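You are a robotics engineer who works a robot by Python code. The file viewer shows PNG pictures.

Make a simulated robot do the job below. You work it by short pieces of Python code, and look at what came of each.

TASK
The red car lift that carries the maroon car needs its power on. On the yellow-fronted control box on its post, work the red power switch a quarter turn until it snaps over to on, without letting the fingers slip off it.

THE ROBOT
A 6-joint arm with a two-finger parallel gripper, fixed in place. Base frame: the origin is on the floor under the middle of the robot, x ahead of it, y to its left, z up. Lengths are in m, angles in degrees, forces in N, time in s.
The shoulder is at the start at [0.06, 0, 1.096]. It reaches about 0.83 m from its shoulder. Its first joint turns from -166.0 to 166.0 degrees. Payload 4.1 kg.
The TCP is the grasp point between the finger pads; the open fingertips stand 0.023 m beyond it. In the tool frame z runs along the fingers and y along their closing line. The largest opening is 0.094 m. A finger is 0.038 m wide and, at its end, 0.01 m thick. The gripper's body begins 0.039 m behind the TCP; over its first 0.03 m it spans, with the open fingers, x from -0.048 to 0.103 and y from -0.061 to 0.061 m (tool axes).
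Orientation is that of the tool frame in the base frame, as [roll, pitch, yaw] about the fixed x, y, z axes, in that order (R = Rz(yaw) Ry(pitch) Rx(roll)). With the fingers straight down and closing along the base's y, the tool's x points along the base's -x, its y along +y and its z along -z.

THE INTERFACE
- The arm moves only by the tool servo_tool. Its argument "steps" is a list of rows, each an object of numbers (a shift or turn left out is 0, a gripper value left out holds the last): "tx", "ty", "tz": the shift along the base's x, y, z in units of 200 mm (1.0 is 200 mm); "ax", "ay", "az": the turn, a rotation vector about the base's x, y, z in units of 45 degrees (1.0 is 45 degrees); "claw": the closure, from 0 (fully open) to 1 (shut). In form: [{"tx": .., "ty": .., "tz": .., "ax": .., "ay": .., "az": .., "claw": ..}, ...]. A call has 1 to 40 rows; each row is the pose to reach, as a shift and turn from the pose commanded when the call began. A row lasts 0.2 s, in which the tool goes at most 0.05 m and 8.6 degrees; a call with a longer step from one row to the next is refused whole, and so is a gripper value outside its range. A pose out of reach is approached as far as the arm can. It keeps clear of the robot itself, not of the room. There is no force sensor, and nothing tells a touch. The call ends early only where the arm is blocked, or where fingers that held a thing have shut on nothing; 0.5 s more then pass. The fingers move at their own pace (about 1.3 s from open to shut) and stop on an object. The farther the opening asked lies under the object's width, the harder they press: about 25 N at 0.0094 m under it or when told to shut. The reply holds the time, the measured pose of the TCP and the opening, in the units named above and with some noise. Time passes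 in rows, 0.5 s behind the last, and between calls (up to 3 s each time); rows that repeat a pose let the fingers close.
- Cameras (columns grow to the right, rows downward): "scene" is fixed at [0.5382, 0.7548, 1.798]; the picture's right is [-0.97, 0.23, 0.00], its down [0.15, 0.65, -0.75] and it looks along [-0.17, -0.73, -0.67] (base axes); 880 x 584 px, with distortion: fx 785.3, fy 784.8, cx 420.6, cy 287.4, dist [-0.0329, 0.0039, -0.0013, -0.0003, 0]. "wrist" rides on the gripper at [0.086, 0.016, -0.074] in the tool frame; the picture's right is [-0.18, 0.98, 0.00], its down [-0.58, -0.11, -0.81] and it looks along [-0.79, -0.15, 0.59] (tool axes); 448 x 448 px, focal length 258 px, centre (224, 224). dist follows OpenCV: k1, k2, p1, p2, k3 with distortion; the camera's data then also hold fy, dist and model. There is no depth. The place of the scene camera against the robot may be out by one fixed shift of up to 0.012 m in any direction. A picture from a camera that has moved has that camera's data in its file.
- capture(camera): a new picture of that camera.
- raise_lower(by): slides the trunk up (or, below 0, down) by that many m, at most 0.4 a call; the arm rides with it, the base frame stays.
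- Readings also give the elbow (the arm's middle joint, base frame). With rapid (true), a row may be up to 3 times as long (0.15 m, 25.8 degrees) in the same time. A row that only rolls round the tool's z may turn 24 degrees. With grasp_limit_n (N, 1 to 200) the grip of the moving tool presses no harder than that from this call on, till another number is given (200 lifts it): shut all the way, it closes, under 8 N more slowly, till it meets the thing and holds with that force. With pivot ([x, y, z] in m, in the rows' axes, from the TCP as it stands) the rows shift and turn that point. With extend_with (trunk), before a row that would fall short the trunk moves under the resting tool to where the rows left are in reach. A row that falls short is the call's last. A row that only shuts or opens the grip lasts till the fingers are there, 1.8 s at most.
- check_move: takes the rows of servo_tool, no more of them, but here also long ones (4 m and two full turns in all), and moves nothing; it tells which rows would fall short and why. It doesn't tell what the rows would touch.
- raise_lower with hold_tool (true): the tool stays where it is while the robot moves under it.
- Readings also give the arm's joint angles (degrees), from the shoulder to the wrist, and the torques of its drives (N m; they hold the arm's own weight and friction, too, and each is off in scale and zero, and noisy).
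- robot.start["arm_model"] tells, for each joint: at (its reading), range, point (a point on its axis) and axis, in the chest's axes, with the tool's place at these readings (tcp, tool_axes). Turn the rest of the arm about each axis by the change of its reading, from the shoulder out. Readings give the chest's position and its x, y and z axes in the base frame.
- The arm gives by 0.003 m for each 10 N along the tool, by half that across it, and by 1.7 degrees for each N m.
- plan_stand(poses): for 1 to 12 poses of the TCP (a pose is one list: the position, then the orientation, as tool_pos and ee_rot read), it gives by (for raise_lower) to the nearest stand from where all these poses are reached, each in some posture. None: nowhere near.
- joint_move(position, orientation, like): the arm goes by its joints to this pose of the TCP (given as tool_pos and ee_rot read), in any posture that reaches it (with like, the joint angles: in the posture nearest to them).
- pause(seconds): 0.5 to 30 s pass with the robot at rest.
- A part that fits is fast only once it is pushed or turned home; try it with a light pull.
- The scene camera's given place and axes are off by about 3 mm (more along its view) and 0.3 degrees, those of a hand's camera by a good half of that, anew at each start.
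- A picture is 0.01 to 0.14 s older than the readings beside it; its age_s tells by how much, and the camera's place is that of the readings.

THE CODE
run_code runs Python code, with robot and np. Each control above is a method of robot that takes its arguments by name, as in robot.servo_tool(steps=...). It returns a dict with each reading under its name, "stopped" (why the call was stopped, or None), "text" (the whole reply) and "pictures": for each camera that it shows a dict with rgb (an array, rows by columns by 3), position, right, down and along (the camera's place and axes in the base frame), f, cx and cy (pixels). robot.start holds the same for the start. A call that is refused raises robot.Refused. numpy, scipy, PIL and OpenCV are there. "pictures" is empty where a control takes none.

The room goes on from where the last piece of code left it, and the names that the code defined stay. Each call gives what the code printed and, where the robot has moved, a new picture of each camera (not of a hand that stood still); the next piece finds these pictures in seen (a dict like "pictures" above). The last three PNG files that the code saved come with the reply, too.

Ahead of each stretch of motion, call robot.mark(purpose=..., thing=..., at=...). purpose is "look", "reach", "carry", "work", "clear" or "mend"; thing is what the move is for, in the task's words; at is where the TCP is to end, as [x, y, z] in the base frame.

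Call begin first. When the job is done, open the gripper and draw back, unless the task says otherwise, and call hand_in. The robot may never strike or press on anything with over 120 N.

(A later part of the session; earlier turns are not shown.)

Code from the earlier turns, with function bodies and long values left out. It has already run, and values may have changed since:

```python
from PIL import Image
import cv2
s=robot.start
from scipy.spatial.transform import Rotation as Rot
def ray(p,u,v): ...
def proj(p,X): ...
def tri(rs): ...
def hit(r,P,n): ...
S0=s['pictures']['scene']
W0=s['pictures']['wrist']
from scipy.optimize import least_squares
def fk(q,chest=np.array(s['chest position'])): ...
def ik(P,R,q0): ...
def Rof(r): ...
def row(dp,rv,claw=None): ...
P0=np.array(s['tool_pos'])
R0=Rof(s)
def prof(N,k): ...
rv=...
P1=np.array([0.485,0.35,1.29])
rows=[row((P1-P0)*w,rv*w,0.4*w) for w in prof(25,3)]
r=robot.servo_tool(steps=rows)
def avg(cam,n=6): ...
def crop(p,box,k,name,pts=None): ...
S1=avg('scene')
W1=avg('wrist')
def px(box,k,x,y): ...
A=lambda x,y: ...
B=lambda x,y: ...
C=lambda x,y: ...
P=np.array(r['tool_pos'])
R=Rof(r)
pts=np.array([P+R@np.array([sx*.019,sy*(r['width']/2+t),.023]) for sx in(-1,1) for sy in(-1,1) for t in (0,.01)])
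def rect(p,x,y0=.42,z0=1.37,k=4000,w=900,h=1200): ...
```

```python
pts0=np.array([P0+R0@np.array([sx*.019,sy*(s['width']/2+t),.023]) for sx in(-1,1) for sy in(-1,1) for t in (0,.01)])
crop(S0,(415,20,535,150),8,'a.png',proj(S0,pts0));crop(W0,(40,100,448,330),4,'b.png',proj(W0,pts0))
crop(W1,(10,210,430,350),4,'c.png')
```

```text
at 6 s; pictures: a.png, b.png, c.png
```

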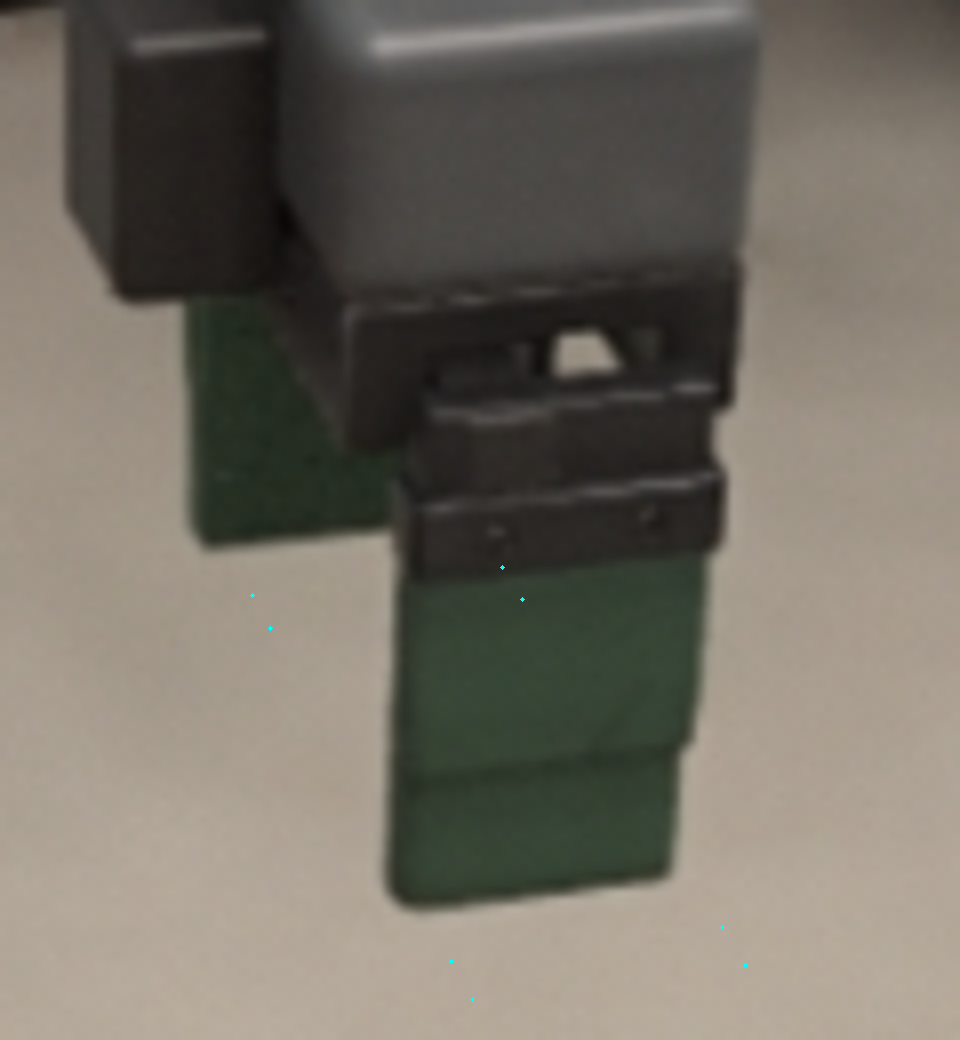

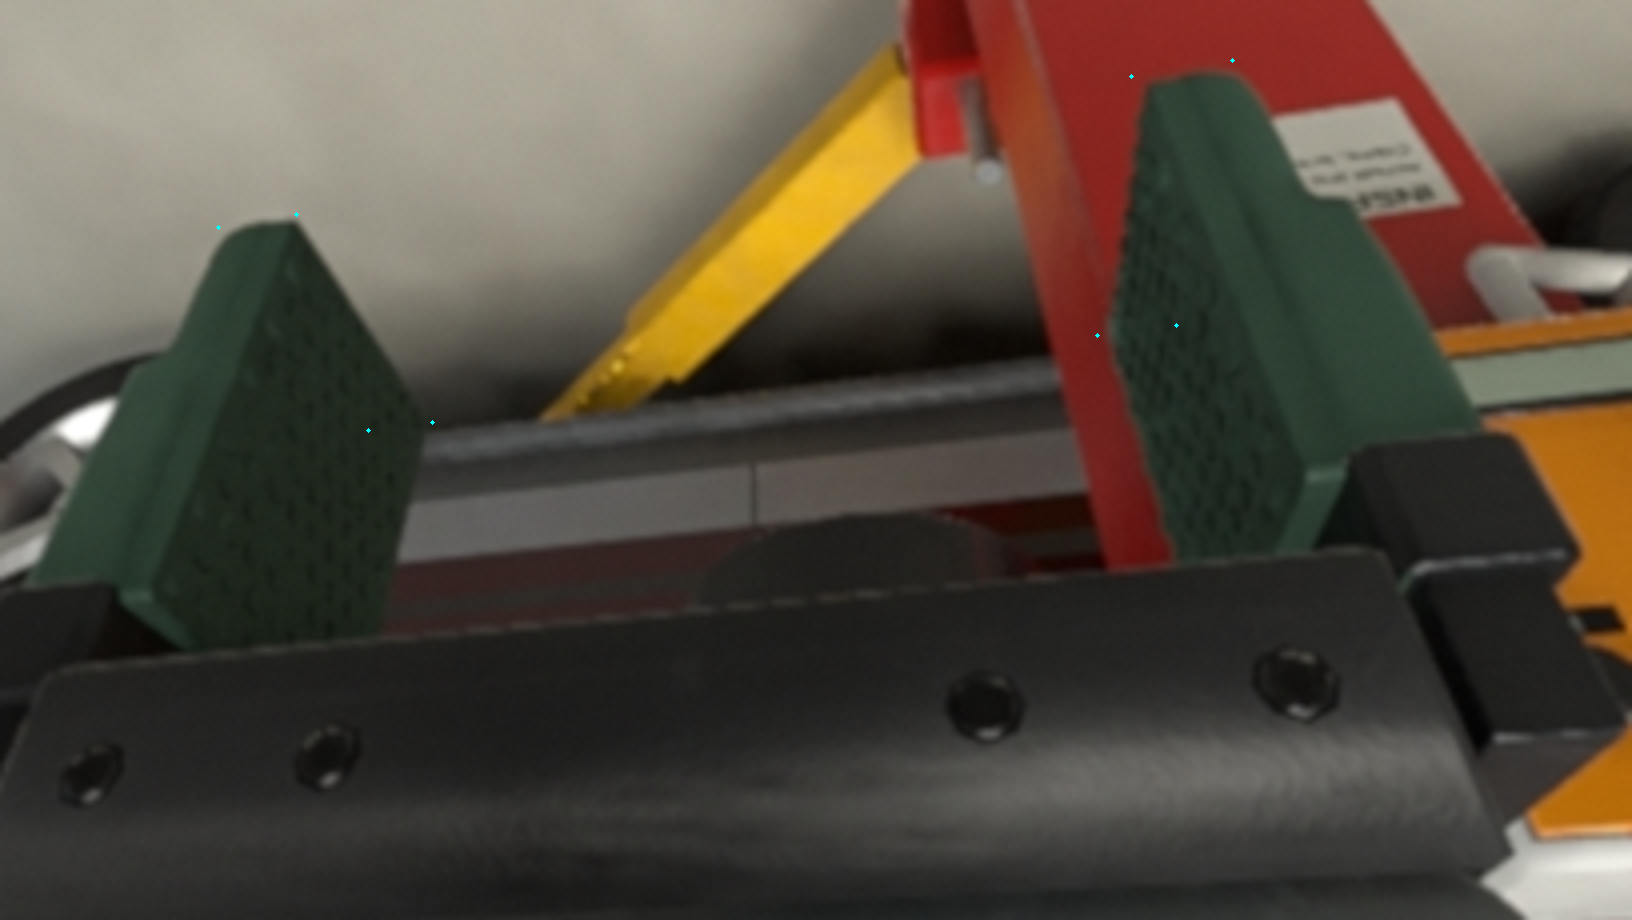

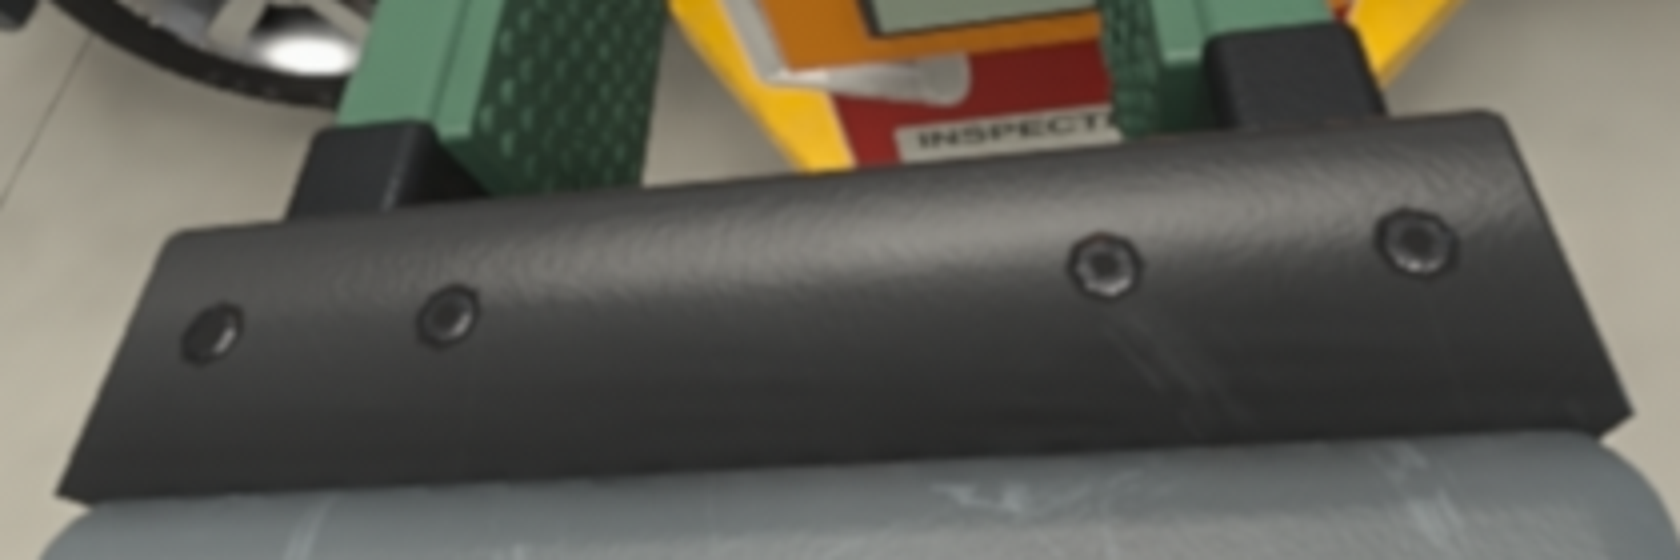

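```python
Sa=lambda x,y:px((300,330),8,x,y);Wb=lambda x,y:px((90,100),5,x,y);Wc=lambda x,y:px((10,210),4,x,y)
S0a=lambda x,y:px((415,20),8,x,y);W0b=lambda x,y:px((40,100),4,x,y)
Pa,Ra,wa=P.copy(),R.copy(),r['width']
def moved(p,dp,rv):
    q=dict(p);Q=Rot.from_rotvec(rv).as_matrix();q['position']=p['position']+dp
    for k in('right','down','along'):q[k]=Q@p[k]
    return q
feat=dict(dot=(A(467,567),B(712,358),.5),corner=(C(120,62),B(72,595),.7),ring=(A(507,520),B(300,606),1.5),disc=(A(510,572),B(425,585),1.2),lamp=(C(957,636),B(410,222),1.5),button=(C(1040,240),(219,357),2),barbot=(A(497,990),B(797,765),1.2))
X0=np.array([tri([ray(W1,*a),ray(S1,*b)])[0] for a,b,_ in feat.values()])
def cams(v):
    Sx=moved(S1,v[0:3],v[3:6]);W1x=moved(W1,Ra@v[6:9],Ra@v[9:12]);W0x=moved(W0,R0@v[6:9]+v[12:15],R0@v[9:12]);return Sx,W0x,W1x
def res(v):
    Sx,W0x,W1x=cams(v);o=[v[0:3]/.008,v[3:6]/.005,v[6:9]/.0018,v[9:12]/.003,v[12:15]/.001]
    sh,dw,zb,hx,hz,y1,y2=v[15:22];o+=[[sh/.002,dw/.001]]
    def f1(sx,sy,z):return Pa+Ra@np.array([sx*.019,sy*(wa/2+dw)+sh,z])
    def f0(sx,sy,z):return P0+v[12:15]+R0@np.array([sx*.019,sy*(s['width']/2+dw),z])
    def e(c,X,uv,sg):o.append((proj(c,X)[0]-uv)/sg)
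    e(Sx,f1(1,1,.023),Sa(194,337),.7);e(Sx,f1(-1,1,.023),Sa(220,574),.7);e(Sx,f1(1,-1,.023),Sa(267,775),.7)
    e(Sx,f1(1,1,zb),Sa(688,262),1);e(Sx,f1(1,-1,zb),Sa(793,688),1)
    e(W1x,f1(1,1,.023),Wb(948,139),1.2);e(W1x,f1(1,-1,.023),Wb(312,239),1.2);e(W1x,f1(-1,-1,.023),Wb(442,508),1.5)
    e(W1x,f1(1,1,zb),Wb(1052,622),1.2);e(W1x,f1(1,-1,zb),Wb(186,718),1.2)
    e(W0x,f0(1,1,.023),W0b(1148,82),1.2);e(W0x,f0(1,-1,.023),W0b(298,219),1.2);e(W0x,f0(-1,-1,.023),W0b(430,420),1.5);e(W0x,f0(-1,1,.023),W0b(1108,335),1.5)
    e(W0x,f0(1,1,zb),W0b(1310,476),1.2);e(W0x,f0(1,-1,zb),W0b(150,598),1.2)
    e(Sx,f0(-1,-1,.023),S0a(205,550),1)
    for y,a,b in[(y1,Sa(848,107),Wc(1417,242)),(y2,Sa(887,232),Wc(1105,265)),(-y2,Sa(980,547),Wc(449,316)),(-y1,Sa(1020,690),Wc(212,334))]:
        X=Pa+Ra@np.array([hx,y,hz]);e(Sx,X,a,.7);e(W1x,X,b,.7)
    Xs=v[25:].reshape(-1,3)
    for X,(a,b,sg) in zip(Xs,feat.values()):e(W1x,X,a,sg);e(Sx,X,b,sg)
    e(Sx,v[22:25],(191,291.5),1);e(W0x,v[22:25],W0b(1535,835),1);o.append([(v[24]-Xs[1,2])/.0005])
    return np.concatenate([np.ravel(x) for x in o])
v0=np.r_[np.zeros(15),0,0,-.03,.02,-.05,.04,.03,.612,.225,1.343,X0.ravel()]
f=least_squares(res,v0,x_scale=.001);v=f.x;sd=np.sqrt(np.diag(np.linalg.inv(f.jac.T@f.jac)))
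np.set_printoptions(precision=4,suppress=True)
print(f.cost,len(f.fun),len(v));print(v[:25]);print(f.fun.round(1))
for k,X,e in zip(feat,v[25:].reshape(-1,3),sd[25:].reshape(-1,3)):print(k,X,e)
Sx,W0x,W1x=cams(v)
```

```text
78.18821783152747 100 46
[-0.0044  0.0065 -0.0029  0.0066  0.0073  0.0018  0.0005  0.0019 -0.0007
  0.0066  0.0004  0.0031  0.0003  0.0005  0.0009 -0.0007  0.0012 -0.0287
  0.0279 -0.0485  0.0386  0.0212  0.608   0.2301  1.3392]
[-0.6  0.8 -0.4  1.3  1.5  0.4  0.3  1.  -0.4  2.2  0.1  1.   0.3  0.5
  0.9 -0.4  1.2 -0.3  0.4 -0.2  0.5 -0.   1.5 -0.1  0.2  0.2  1.1  1.4
  0.5 -0.   1.2  0.6  0.9  1.6  2.3 -0.7  1.3 -3.6 -0.9 -2.8 -0.6 -1.4
  0.2 -1.6  0.  -5.5 -1.7 -4.  -1.8  0.7  0.6  1.1  0.1  1.8  0.4  0.2
 -0.8  1.1  0.5 -0.9 -1.6  0.9 -0.4 -1.1 -2.6  1.5 -0.6  1.4 -1.8  1.6
  2.4  0.1  0.6 -0.2 -0.1 -0.3  0.4 -0.3 -0.4 -0.5  0.7 -0.5 -0.8 -0.4
  0.5 -0.3 -0.7 -0.3  0.3 -0.2 -0.8 -0.2  0.3 -0.3 -0.3 -0.4 -1.1  1.1
  0.2 -0.8]
dot [0.5738 0.3559 1.2869] [0.0006 0.0004 0.0005]
corner [0.608  0.4058 1.3395] [0.0008 0.0005 0.0005]
ring [0.6043 0.3568 1.2722] [0.0013 0.001  0.0013]
disc [0.5961 0.3567 1.2723] [0.0011 0.0008 0.0011]
lamp [0.6038 0.2664 1.2017] [0.0017 0.0016 0.0023]
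button [0.5933 0.2676 1.2928] [0.0019 0.0015 0.0016]
barbot [0.5743 0.3619 1.2513] [0.0011 0.0008 0.0012]
at 6 s; pictures: none, as the robot has not moved
```

```python
Pa_r=np.array(r['tool_pos']);P0_r=np.array(s['tool_pos'])
def res2(u):
    global Pa,P0
    Pa=Pa_r+u[:3];P0=P0_r+u[3:6]
    return np.r_[u[:6]/.001,res(u[6:])]
f=least_squares(res2,np.r_[np.zeros(6),v],x_scale=.001);u=f.x;v=u[6:];res2(u)
print(f.cost,u[:6],v[:25]);print(f.fun.round(1))
for k,X in zip(feat,v[25:].reshape(-1,3)):print(k,X)
Sx,W0x,W1x=cams(v);F=dict(zip(feat,v[25:].reshape(-1,3)))
print('tcp',Pa,fk(r['joint angles'])[0],P1);print(Ra)
xf=F['corner'][0]
# rectification check: plate edges and label corners on the plane
for nm,uv in dict(tl=C(120,62),bl=C(469,911),r1=C(1287,0),r2=C(1028,845),l1=A(226,936),l2=A(947,811),l3=A(262,1040),l4=A(957,922),u1=C(862,373),u2=C(1138,320),u3=C(858,432),u4=C(1121,383)).items():print(nm,hit(ray(W1x,*uv),[xf,0,0],[1,0,0]))
c=F['disc'];ang=np.linspace(0,2*np.pi,36)
def circ(x,rad):return np.stack([np.full(36,x),c[1]+rad*np.cos(ang),c[2]+rad*np.sin(ang)],1)
bar=np.array([[x,c[1]+sy*.0068,c[2]+sz*.021] for x in(F['dot'][0]+.0005,c[0]) for sy in(-1,1) for sz in(-1,1)])
pts=np.r_[circ(xf-.003,.029),circ(c[0],.0205),bar]
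crop(W1,(170,55,280,175),10,'a.png',proj(W1x,pts));crop(S1,(190,405,280,505),12,'b.png',proj(Sx,pts))
```

```text
15.036602246023053 [ 0.0008  0.0013 -0.      0.0002  0.0015  0.0007] [-0.0049  0.0087 -0.0051  0.003   0.0016 -0.0016  0.0006  0.0007 -0.0006
  0.0008 -0.0004 -0.0018 -0.      0.0001  0.0002 -0.      0.0009 -0.0287
  0.0262 -0.0485  0.0397  0.0217  0.6081  0.2312  1.339 ]
[ 0.8  1.3 -0.   0.2  1.5  0.7 -0.6  1.1 -0.6  0.6  0.3 -0.3  0.3  0.4
 -0.3  0.3 -0.1 -0.6 -0.   0.1  0.2 -0.   0.9 -0.5 -0.1  0.1  0.2 -0.
 -0.  -0.2 -0.5  0.2 -0.4 -0.2 -0.2 -0.2  0.3  0.3  0.2  0.1  0.6 -0.2
 -0.2 -0.5 -0.1 -0.2 -0.1  0.3  0.8  0.1  0.6 -0.2 -0.4 -0.1 -0.2  0.2
  0.2  0.6  0.   0.1 -0.3 -0.1 -0.4 -0.   0.1 -0.4  0.2  0.1  0.1 -0.4
 -0.1  0.   0.2  1.2 -1.6  1.4  2.1 -0.2  0.5 -0.3 -0.5 -0.3  0.4 -0.3
 -0.5 -0.5  0.7 -0.5 -0.8 -0.5  0.6 -0.4 -0.7 -0.4  0.4 -0.2 -1.  -0.2
  0.3 -0.3 -0.3 -0.2 -0.3  0.3 -0.1 -0.2]
dot [0.5749 0.3558 1.2861]
corner [0.609  0.4059 1.3391]
ring [0.6055 0.3565 1.2713]
disc [0.5973 0.3564 1.2715]
lamp [0.6052 0.2649 1.2001]
button [0.594  0.2669 1.2924]
barbot [0.5756 0.3616 1.2502]
tcp [0.4862 0.353  1.2916] [0.4857 0.3502 1.2918] [0.485 0.35  1.29 ]
[[-0.     -0.0192  0.9998]
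 [-0.     -0.9998 -0.0192]
 [ 1.     -0.      0.    ]]
tl [0.609  0.4057 1.3392]
bl [0.609  0.4059 1.1115]
r1 [0.609  0.2306 1.3132]
r2 [0.609  0.2302 1.1093]
l1 [0.609  0.3897 1.2357]
l2 [0.609  0.3233 1.2359]
l3 [0.609  0.3896 1.2234]
l4 [0.609  0.3231 1.2239]
u1 [0.609 0.29  1.268]
u2 [0.609  0.2399 1.2682]
u3 [0.609  0.29   1.2559]
u4 [0.609  0.2399 1.2562]
at 6 s; pictures: a.png, b.png
```

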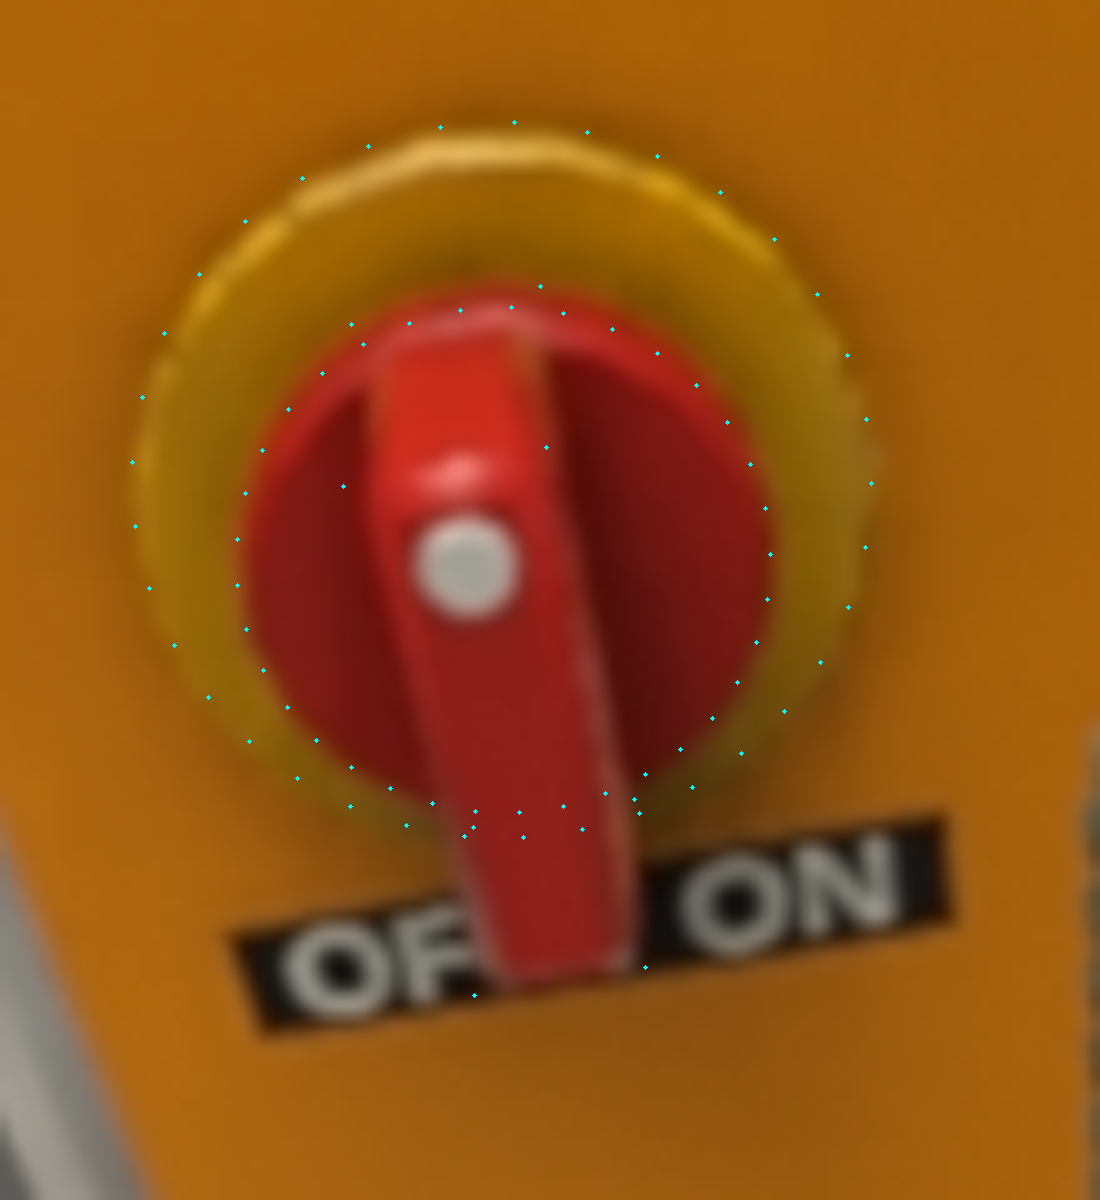

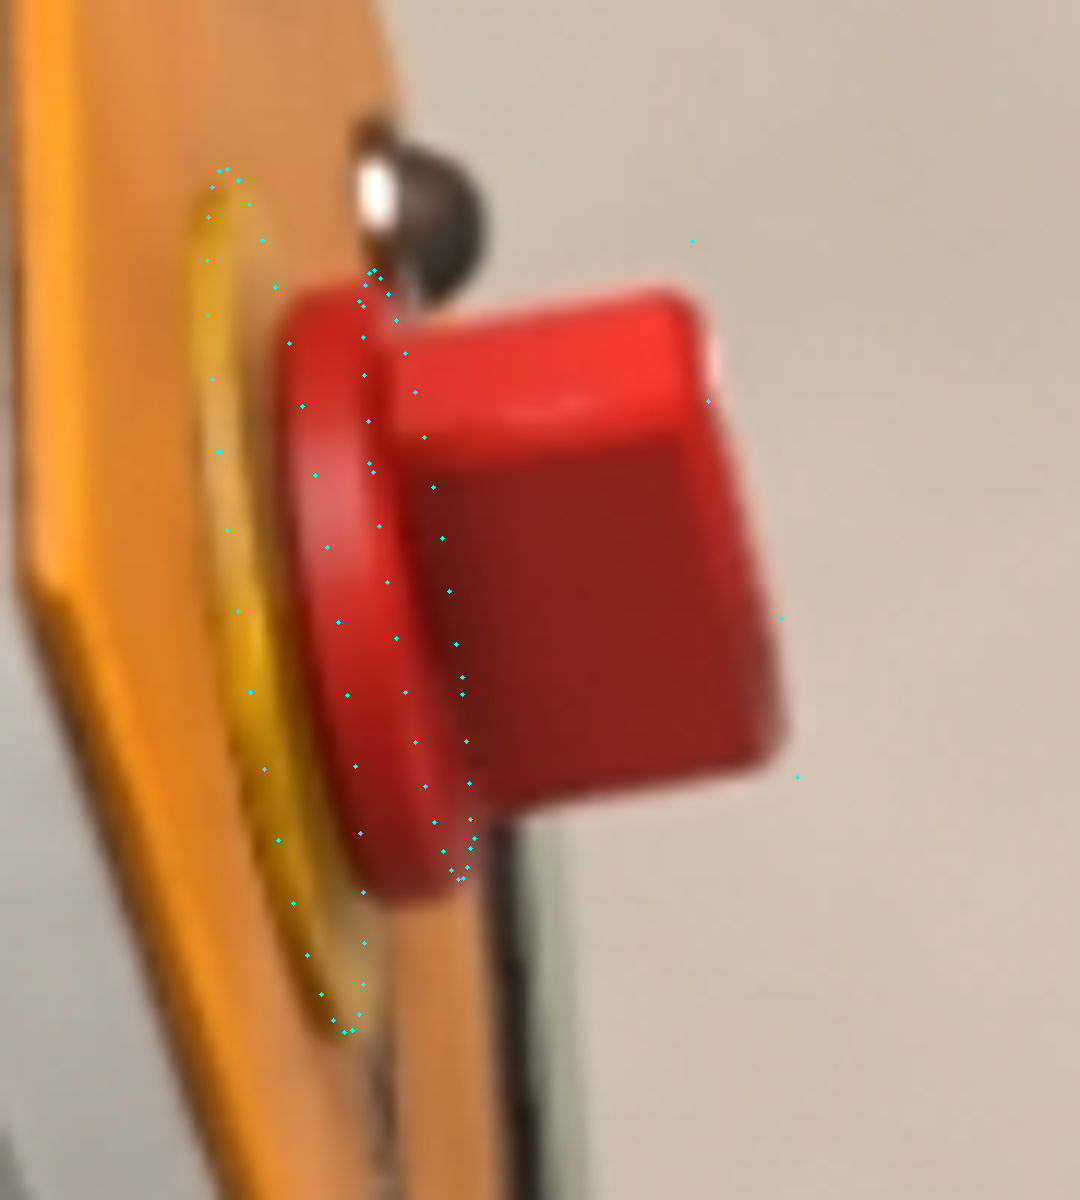

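```python
G=np.array([0.571,0.3562,1.2712]);d=G-Pa
rows=[]
for w in prof(8,2):
    wl=min(1,w/0.75);wl=1-(1-wl)**2
    rows.append(row(d*np.array([w,wl,wl]),np.radians([0,0,0.8])*wl,0.4+0.28*w))
robot.mark(purpose="reach",thing="red power switch",at=G.tolist())
r2=robot.servo_tool(steps=rows);print(r2['text'])
S2=avg('scene');W2=avg('wrist');print(W2['position']-W1['position'],d)
crop(W2,(110,70,340,280),5,'a.png');crop(S2,(180,370,340,520),7,'b.png')
```

```text
t: 7.9
tool_pos: [0.5714, 0.3538, 1.271]
ee_rot: [-20.6, -89.9, -160.0]
width: 0.0287
joint angles: [-46.7, 24.6, 0.0, 87.8, -109.6, 51.0, -60.5]
joint torques: [-0.11, -23.13, 0.28, -8.21, -0.85, 0.83, -0.03]
elbow: [0.1715, 0.1193, 1.3658]
joints allow a turn about the tool's z of: [230.0, -110.0]
trunk travel left (down, up): [-0.526, 0.064]
chest position: [0.0004, -0.0011, 1.0958]
chest axes: [[1.0, 0.0, 0.0], [0.0, 1.0, -0.0001], [0.0, 0.0001, 1.0]]
scene [0. 0. 0.]
wrist [0. 0. 0.]
[ 0.0863  0.0017 -0.0206] [ 0.0848  0.0032 -0.0204]
at 8 s; pictures: scene, wrist, a.png, b.png
```

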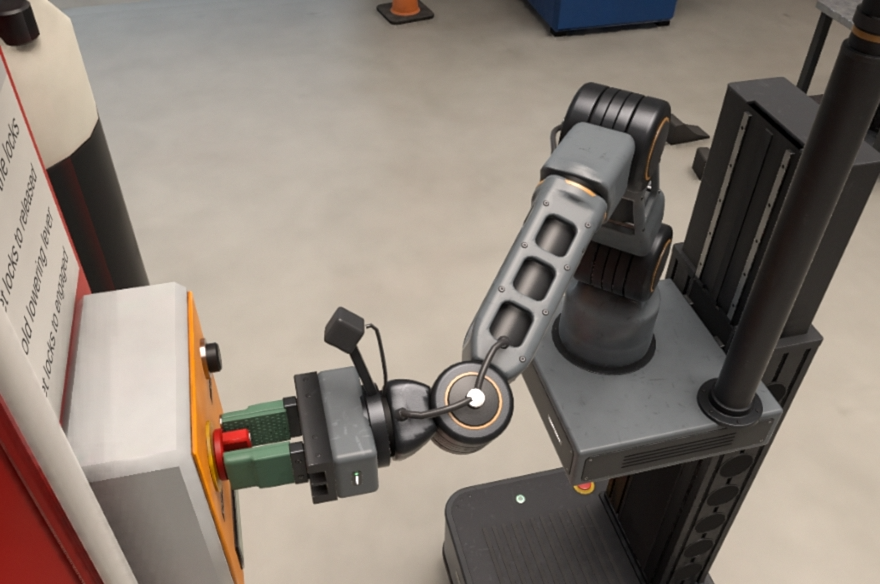

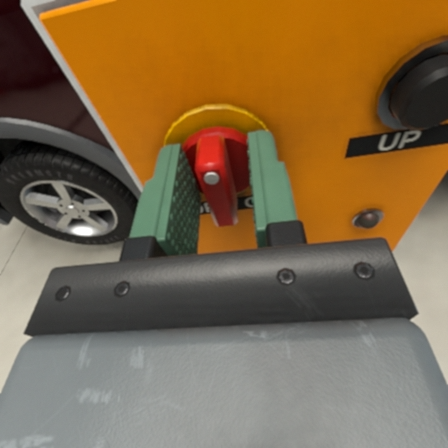

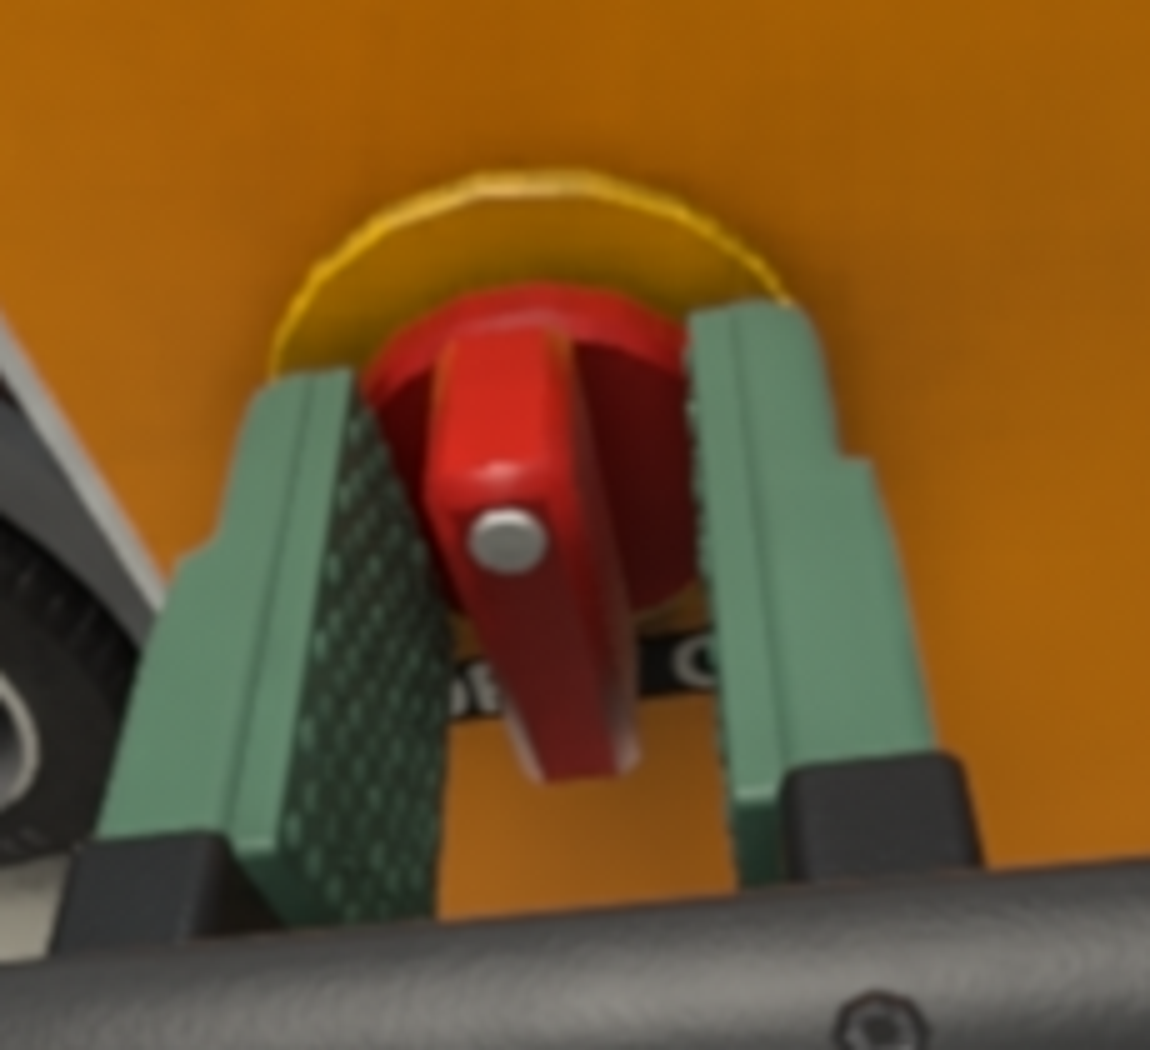

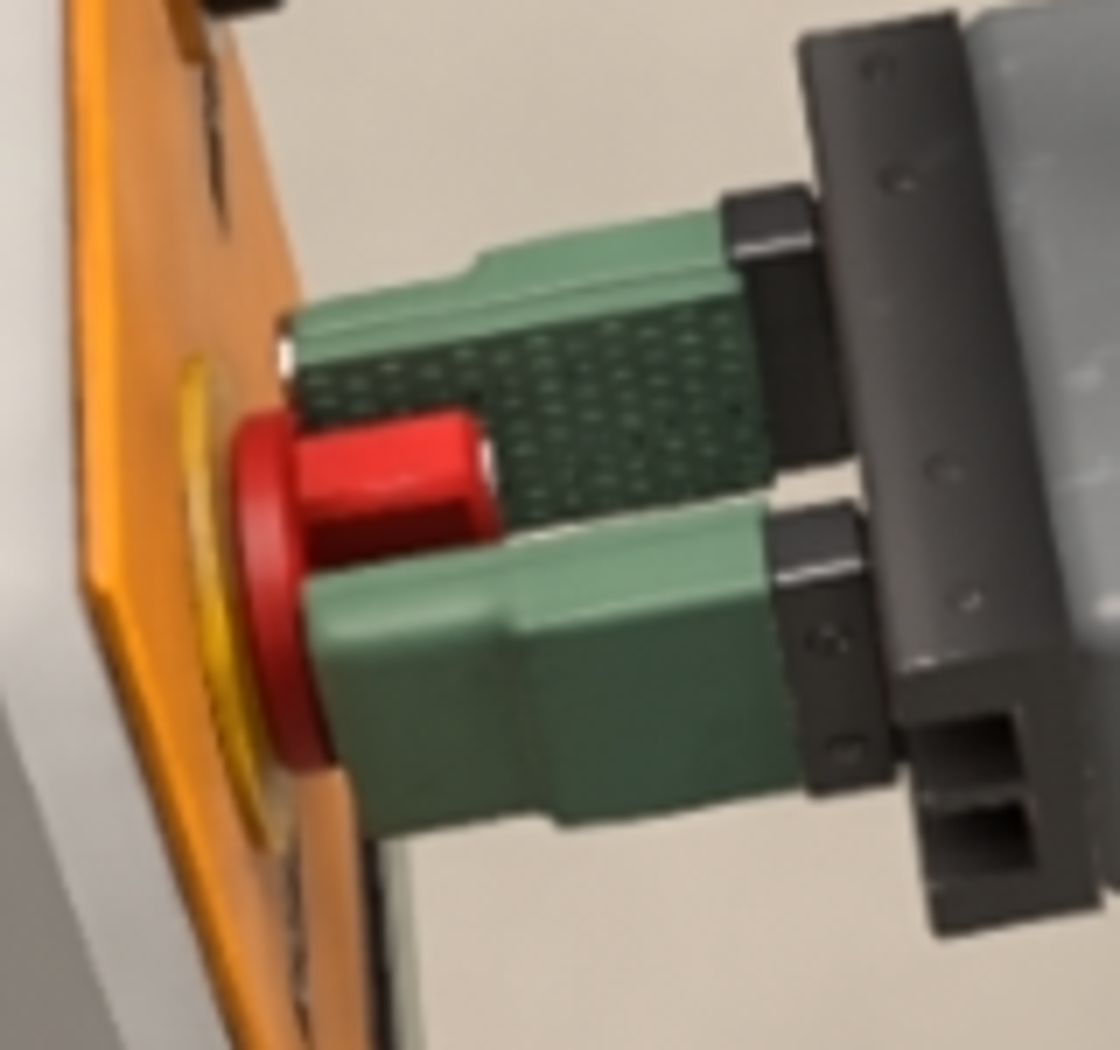

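```python
Rb=Rof(r2)
# hand camera in tool frame, from the fit
camT={k:Ra.T@W1x[k] for k in('right','down','along')};camT['position']=Ra.T@(W1x['position']-Pa)
def wcam(P,R):
    c=dict(W1x);c['position']=P+R@camT['position']
    for k in('right','down','along'):c[k]=R@camT[k]
    return c
Sb=lambda x,y:px((180,370),7,x,y);Wa=lambda x,y:px((110,70),5,x,y)
hx,hz,y1,y2=v[18:22]
def g(P):
    o=[proj(wcam(P,Rb),F['dot'])[0]-Wa(508,544)]
    for y,a in[(y1,Sb(877,68)),(y2,Sb(897,177)),(-y2,Sb(943,467)),(-y1,Sb(963,598))]:o.append(proj(Sx,P+Rb@np.array([hx,y,hz]))[0]-a)
    o.append(proj(Sx,P+Rb@np.array([.019,.0152,.023]))[0]-Sb(293,372));o.append(proj(Sx,P+Rb@np.array([.019,-.0152,.023]))[0]-Sb(303,578))
    return np.concatenate(o)
ff=least_squares(g,G,x_scale=.001);Pb=ff.x;print(Pb,ff.fun.round(1),G-Pb);print(Rb)
```

```text
[0.5733 0.355  1.2708] [ 0.4 -0.8  0.  -0.4 -0.3  0.1 -0.2  0.3 -0.1  0.1 -0.5 -1.1 -0.3 -0.4] [-0.0023  0.0012  0.0004]
[[-0.0016 -0.0105  0.9999]
 [-0.0006 -0.9999 -0.0105]
 [ 1.     -0.0006  0.0016]]
at 8 s; pictures: none, as the robot has not moved
```

```python
robot.mark(purpose="reach",thing="red power switch",at=[0.571,0.355,1.271])
d=np.array([-.001,.0012,.0003])
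r3=robot.servo_tool(steps=[row(d,[0,0,0],.78),row(d,[0,0,0],1.0)]);print(r3['text'])
W3=avg('wrist',3);S3=avg('scene',3);crop(W3,(110,70,340,280),5,'a.png');crop(S3,(180,370,340,520),7,'b.png')
```

```text
t: 8.6
tool_pos: [0.571, 0.3555, 1.272]
ee_rot: [-5.3, -90.0, -174.8]
width: 0.0118
joint angles: [-46.8, 24.5, 0.0, 87.9, -109.7, 50.9, -60.6]
joint torques: [-0.24, -25.92, 0.52, -8.92, -1.19, 0.94, -0.05]
elbow: [0.1698, 0.118, 1.3627]
joints allow a turn about the tool's z of: [230.0, -110.0]
trunk travel left (down, up): [-0.526, 0.064]
chest position: [0.0004, -0.0012, 1.0957]
chest axes: [[1.0, -0.0001, 0.0], [0.0001, 1.0, -0.0001], [0.0, 0.0001, 1.0]]
wrist [0. 0. 0.]
scene [0. 0. 0.]
at 9 s; pictures: scene, wrist, a.png, b.png
```

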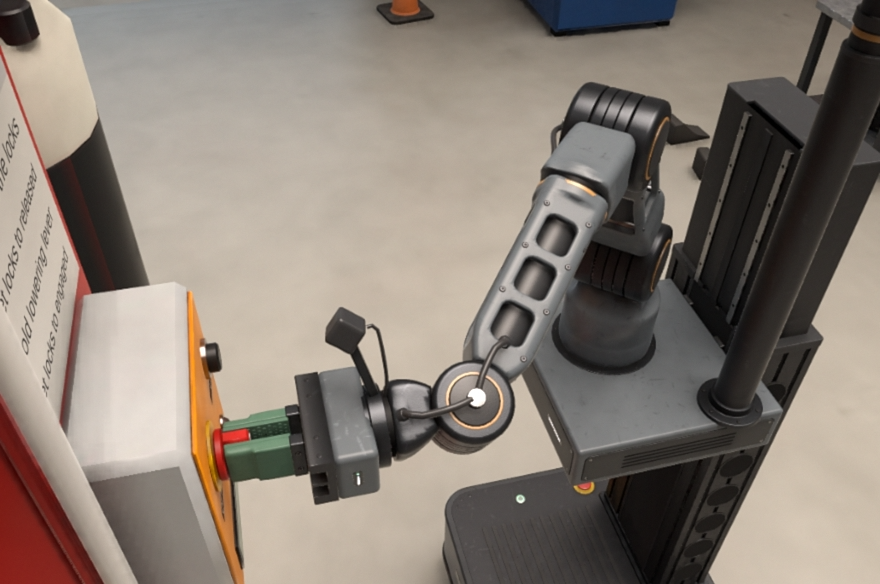

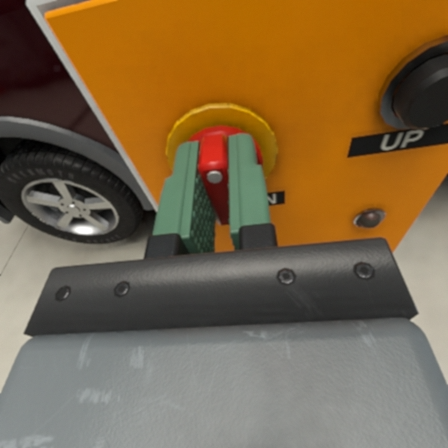

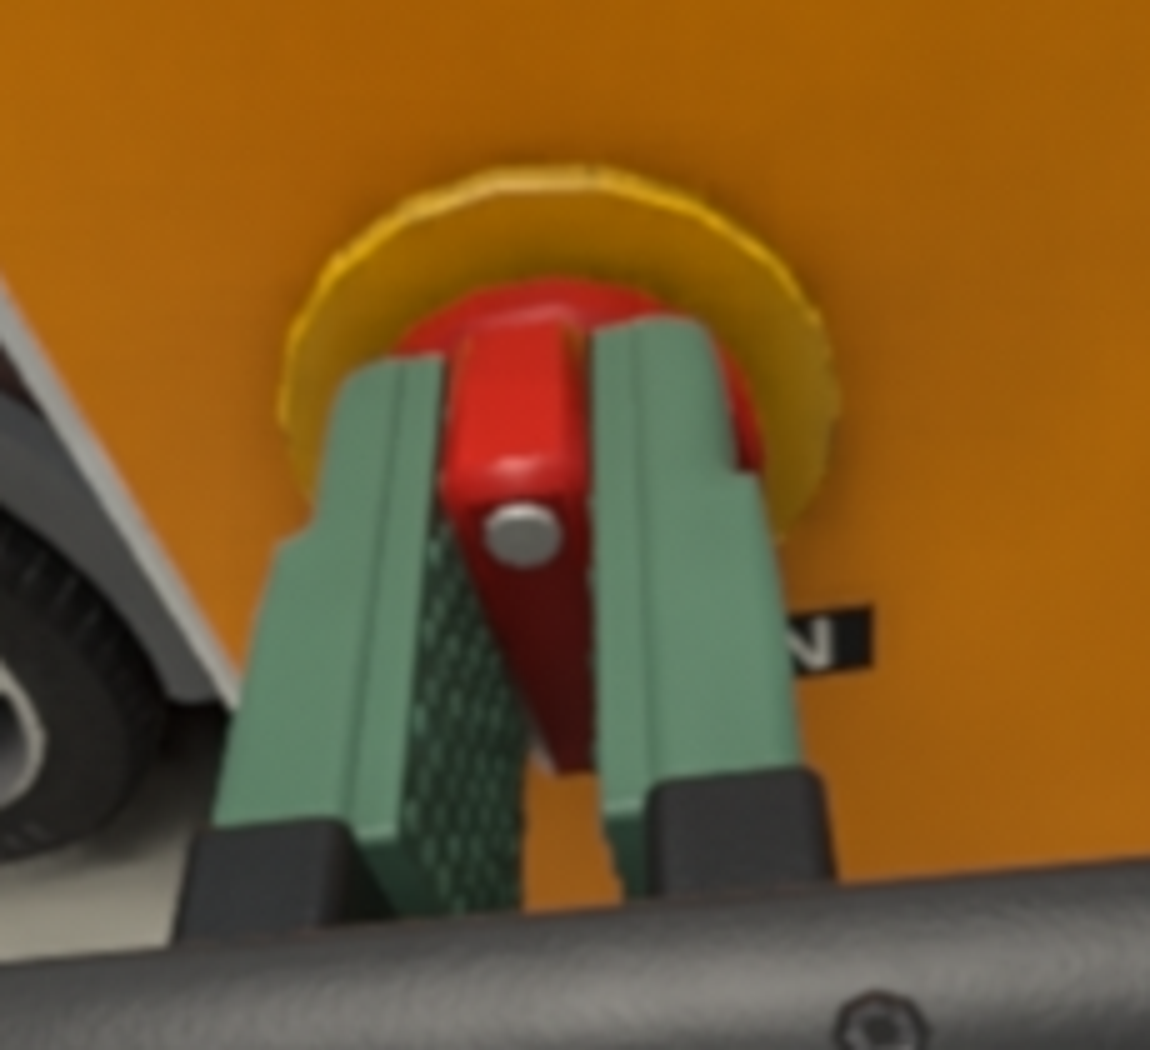

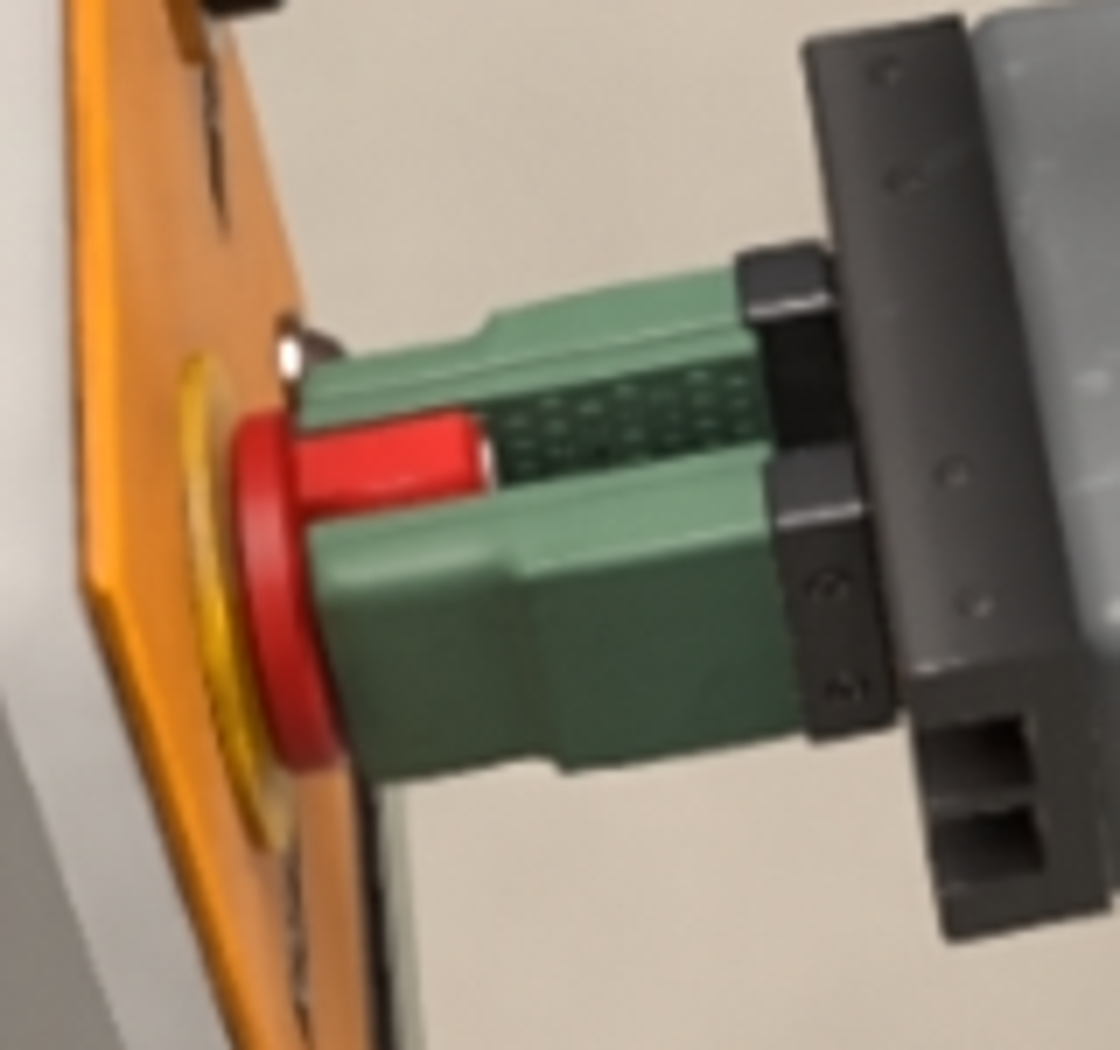

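```python
ax=np.array([1,-.0035,0]);ax/=np.linalg.norm(ax)
robot.mark(purpose="work",thing="red power switch",at=[0.571,0.355,1.271])
r4=robot.servo_tool(steps=[row([0,0,0],ax*np.radians(a)) for a in(3,8,13)]);print(r4['text'])
if r4['width']<.0140 and not r4['stopped'] and abs(r4['joint torques'][6])<.8:
    r5=robot.servo_tool(steps=[row([0,0,0],ax*np.radians(77*w)) for w in prof(12,1)]);print(r5['text'])
W4=avg('wrist',3);S4=avg('scene',3);crop(W4,(110,70,340,280),5,'a.png');crop(S4,(180,370,340,520),7,'b.png')
```

```text
t: 9.6
tool_pos: [0.571, 0.3553, 1.2719]
ee_rot: [-89.9, -77.3, -90.3]
width: 0.0118
joint angles: [-46.7, 24.5, 0.0, 87.9, -109.7, 50.8, -47.7]
joint torques: [-0.74, -24.69, 0.49, -8.25, -1.04, 0.49, -0.03]
elbow: [0.1698, 0.118, 1.3627]
joints allow a turn about the tool's z of: [220.0, -120.0]
trunk travel left (down, up): [-0.526, 0.064]
chest position: [0.0004, -0.0013, 1.0958]
chest axes: [[1.0, -0.0001, 0.0], [0.0001, 1.0, 0.0], [0.0, 0.0, 1.0]]
t: 12.4
tool_pos: [0.5711, 0.3536, 1.2701]
ee_rot: [-89.9, -0.1, -90.0]
width: 0.0118
joint angles: [-46.8, 24.4, 0.0, 88.1, -109.7, 50.8, 29.3]
joint torques: [-4.35, -25.33, 0.47, -9.14, -1.46, 0.38, -0.05]
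elbow: [0.1695, 0.1161, 1.3678]
joints allow a turn about the tool's z of: [140.0, -200.0]
trunk travel left (down, up): [-0.526, 0.064]
chest position: [0.0009, -0.0016, 1.0958]
chest axes: [[1.0, 0.0, -0.0005], [0.0, 1.0, 0.0003], [0.0005, -0.0003, 1.0]]
wrist [0. 0. 0.]
scene [0. 0. 0.]
at 12 s; pictures: scene, wrist, a.png, b.png
```

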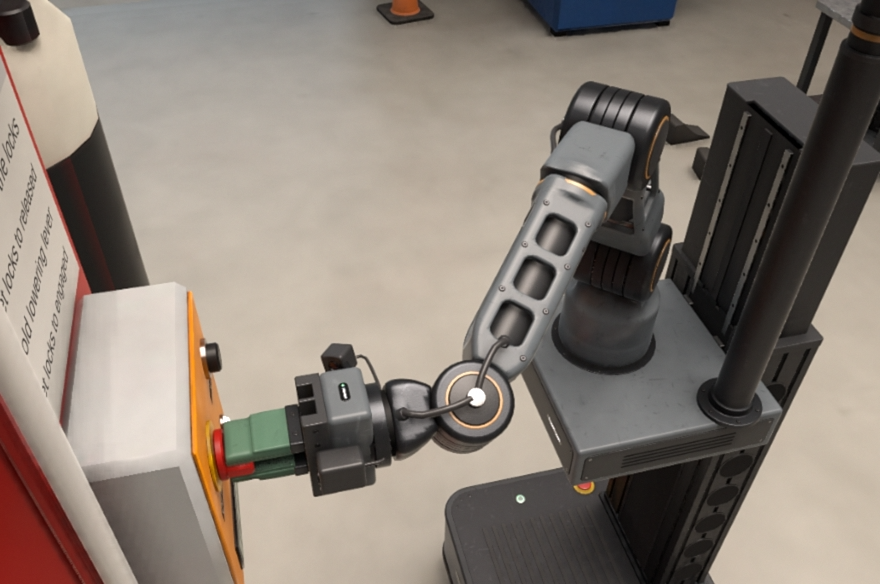

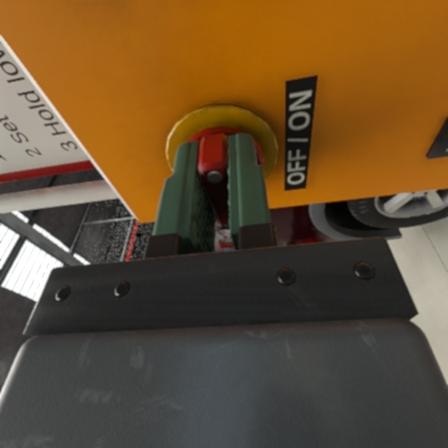

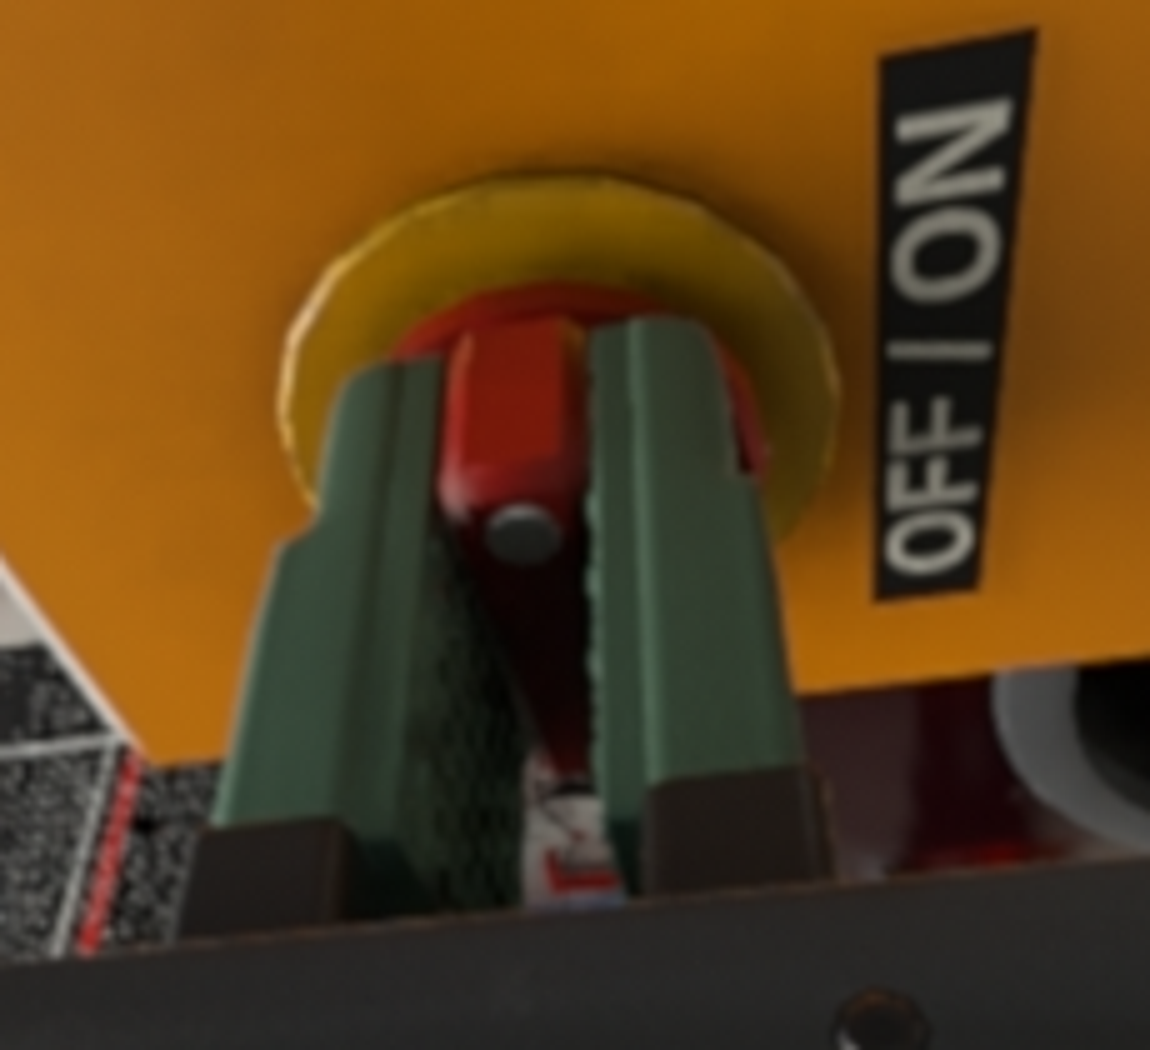

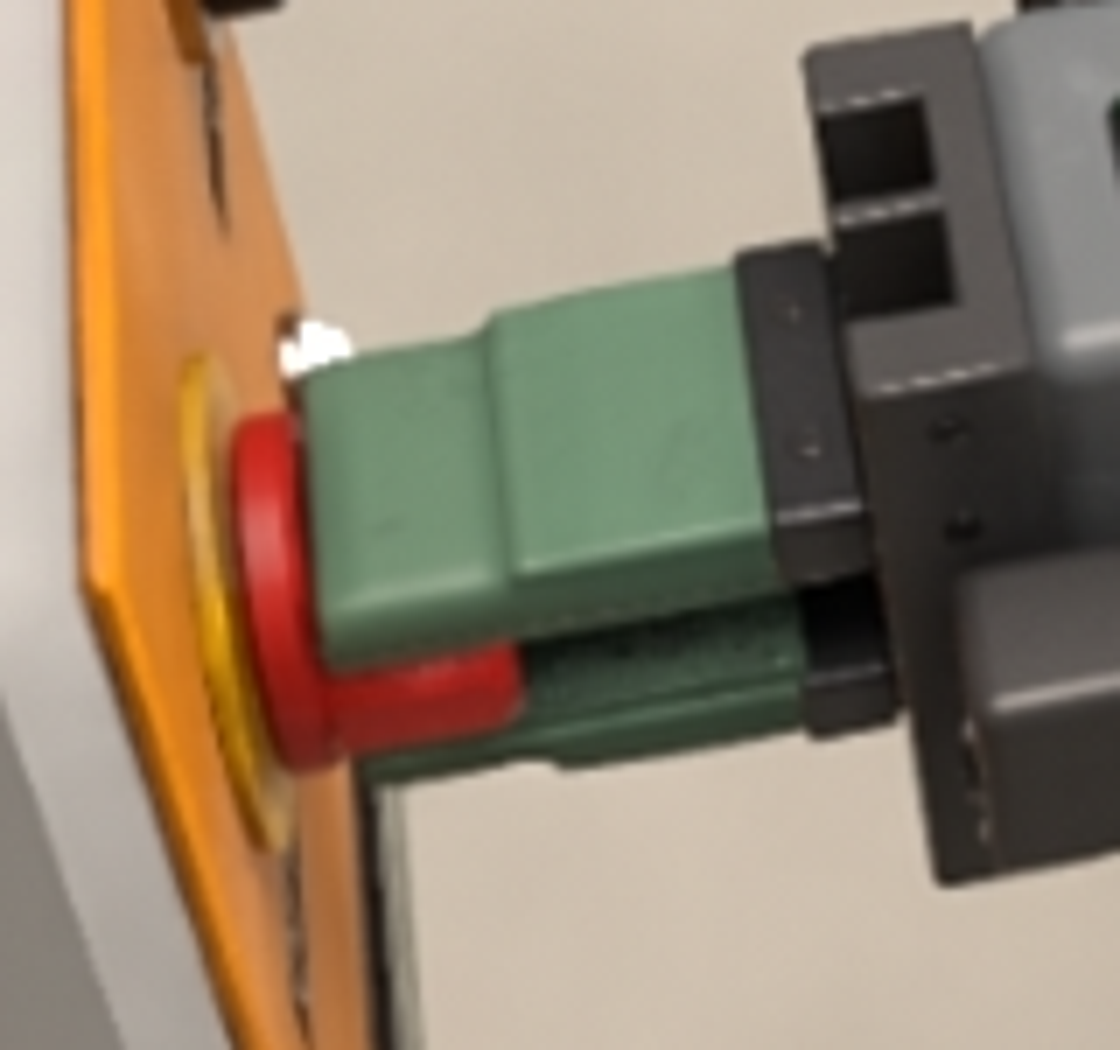

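```python
robot.mark(purpose="clear",thing="red power switch",at=[0.451,0.355,1.271])
rows=[row([0,0,0],[0,0,0],.6)]+[row([-.12*w,0,0],[0,0,0],max(0,.6-.12*(i+1))) for i,w in enumerate(prof(7,2))]
r6=robot.servo_tool(steps=rows);print(r6['text'])
W5=avg('wrist',3);S5=avg('scene',3);crop(S5,(170,330,330,540),6,'b.png')
Image.fromarray(rect(W5,.609)).save('a.png')
```

```text
t: 15.0
tool_pos: [0.45, 0.3535, 1.2709]
ee_rot: [-90.0, -0.2, -90.4]
width: 0.0937
joint angles: [-59.1, 11.7, 0.0, 106.0, -105.4, 63.3, 31.2]
joint torques: [0.31, -17.44, 0.53, -7.91, -0.91, 0.8, -0.11]
elbow: [0.1088, 0.0843, 1.3957]
joints allow a turn about the tool's z of: [140.0, -200.0]
trunk travel left (down, up): [-0.526, 0.064]
chest position: [0.0002, -0.0013, 1.0958]
chest axes: [[1.0, 0.0, 0.0002], [0.0, 1.0, 0.0], [-0.0002, 0.0, 1.0]]
wrist [0. 0. 0.]
scene [0. 0. 0.]
at 15 s; pictures: scene, wrist, b.png, a.png
```

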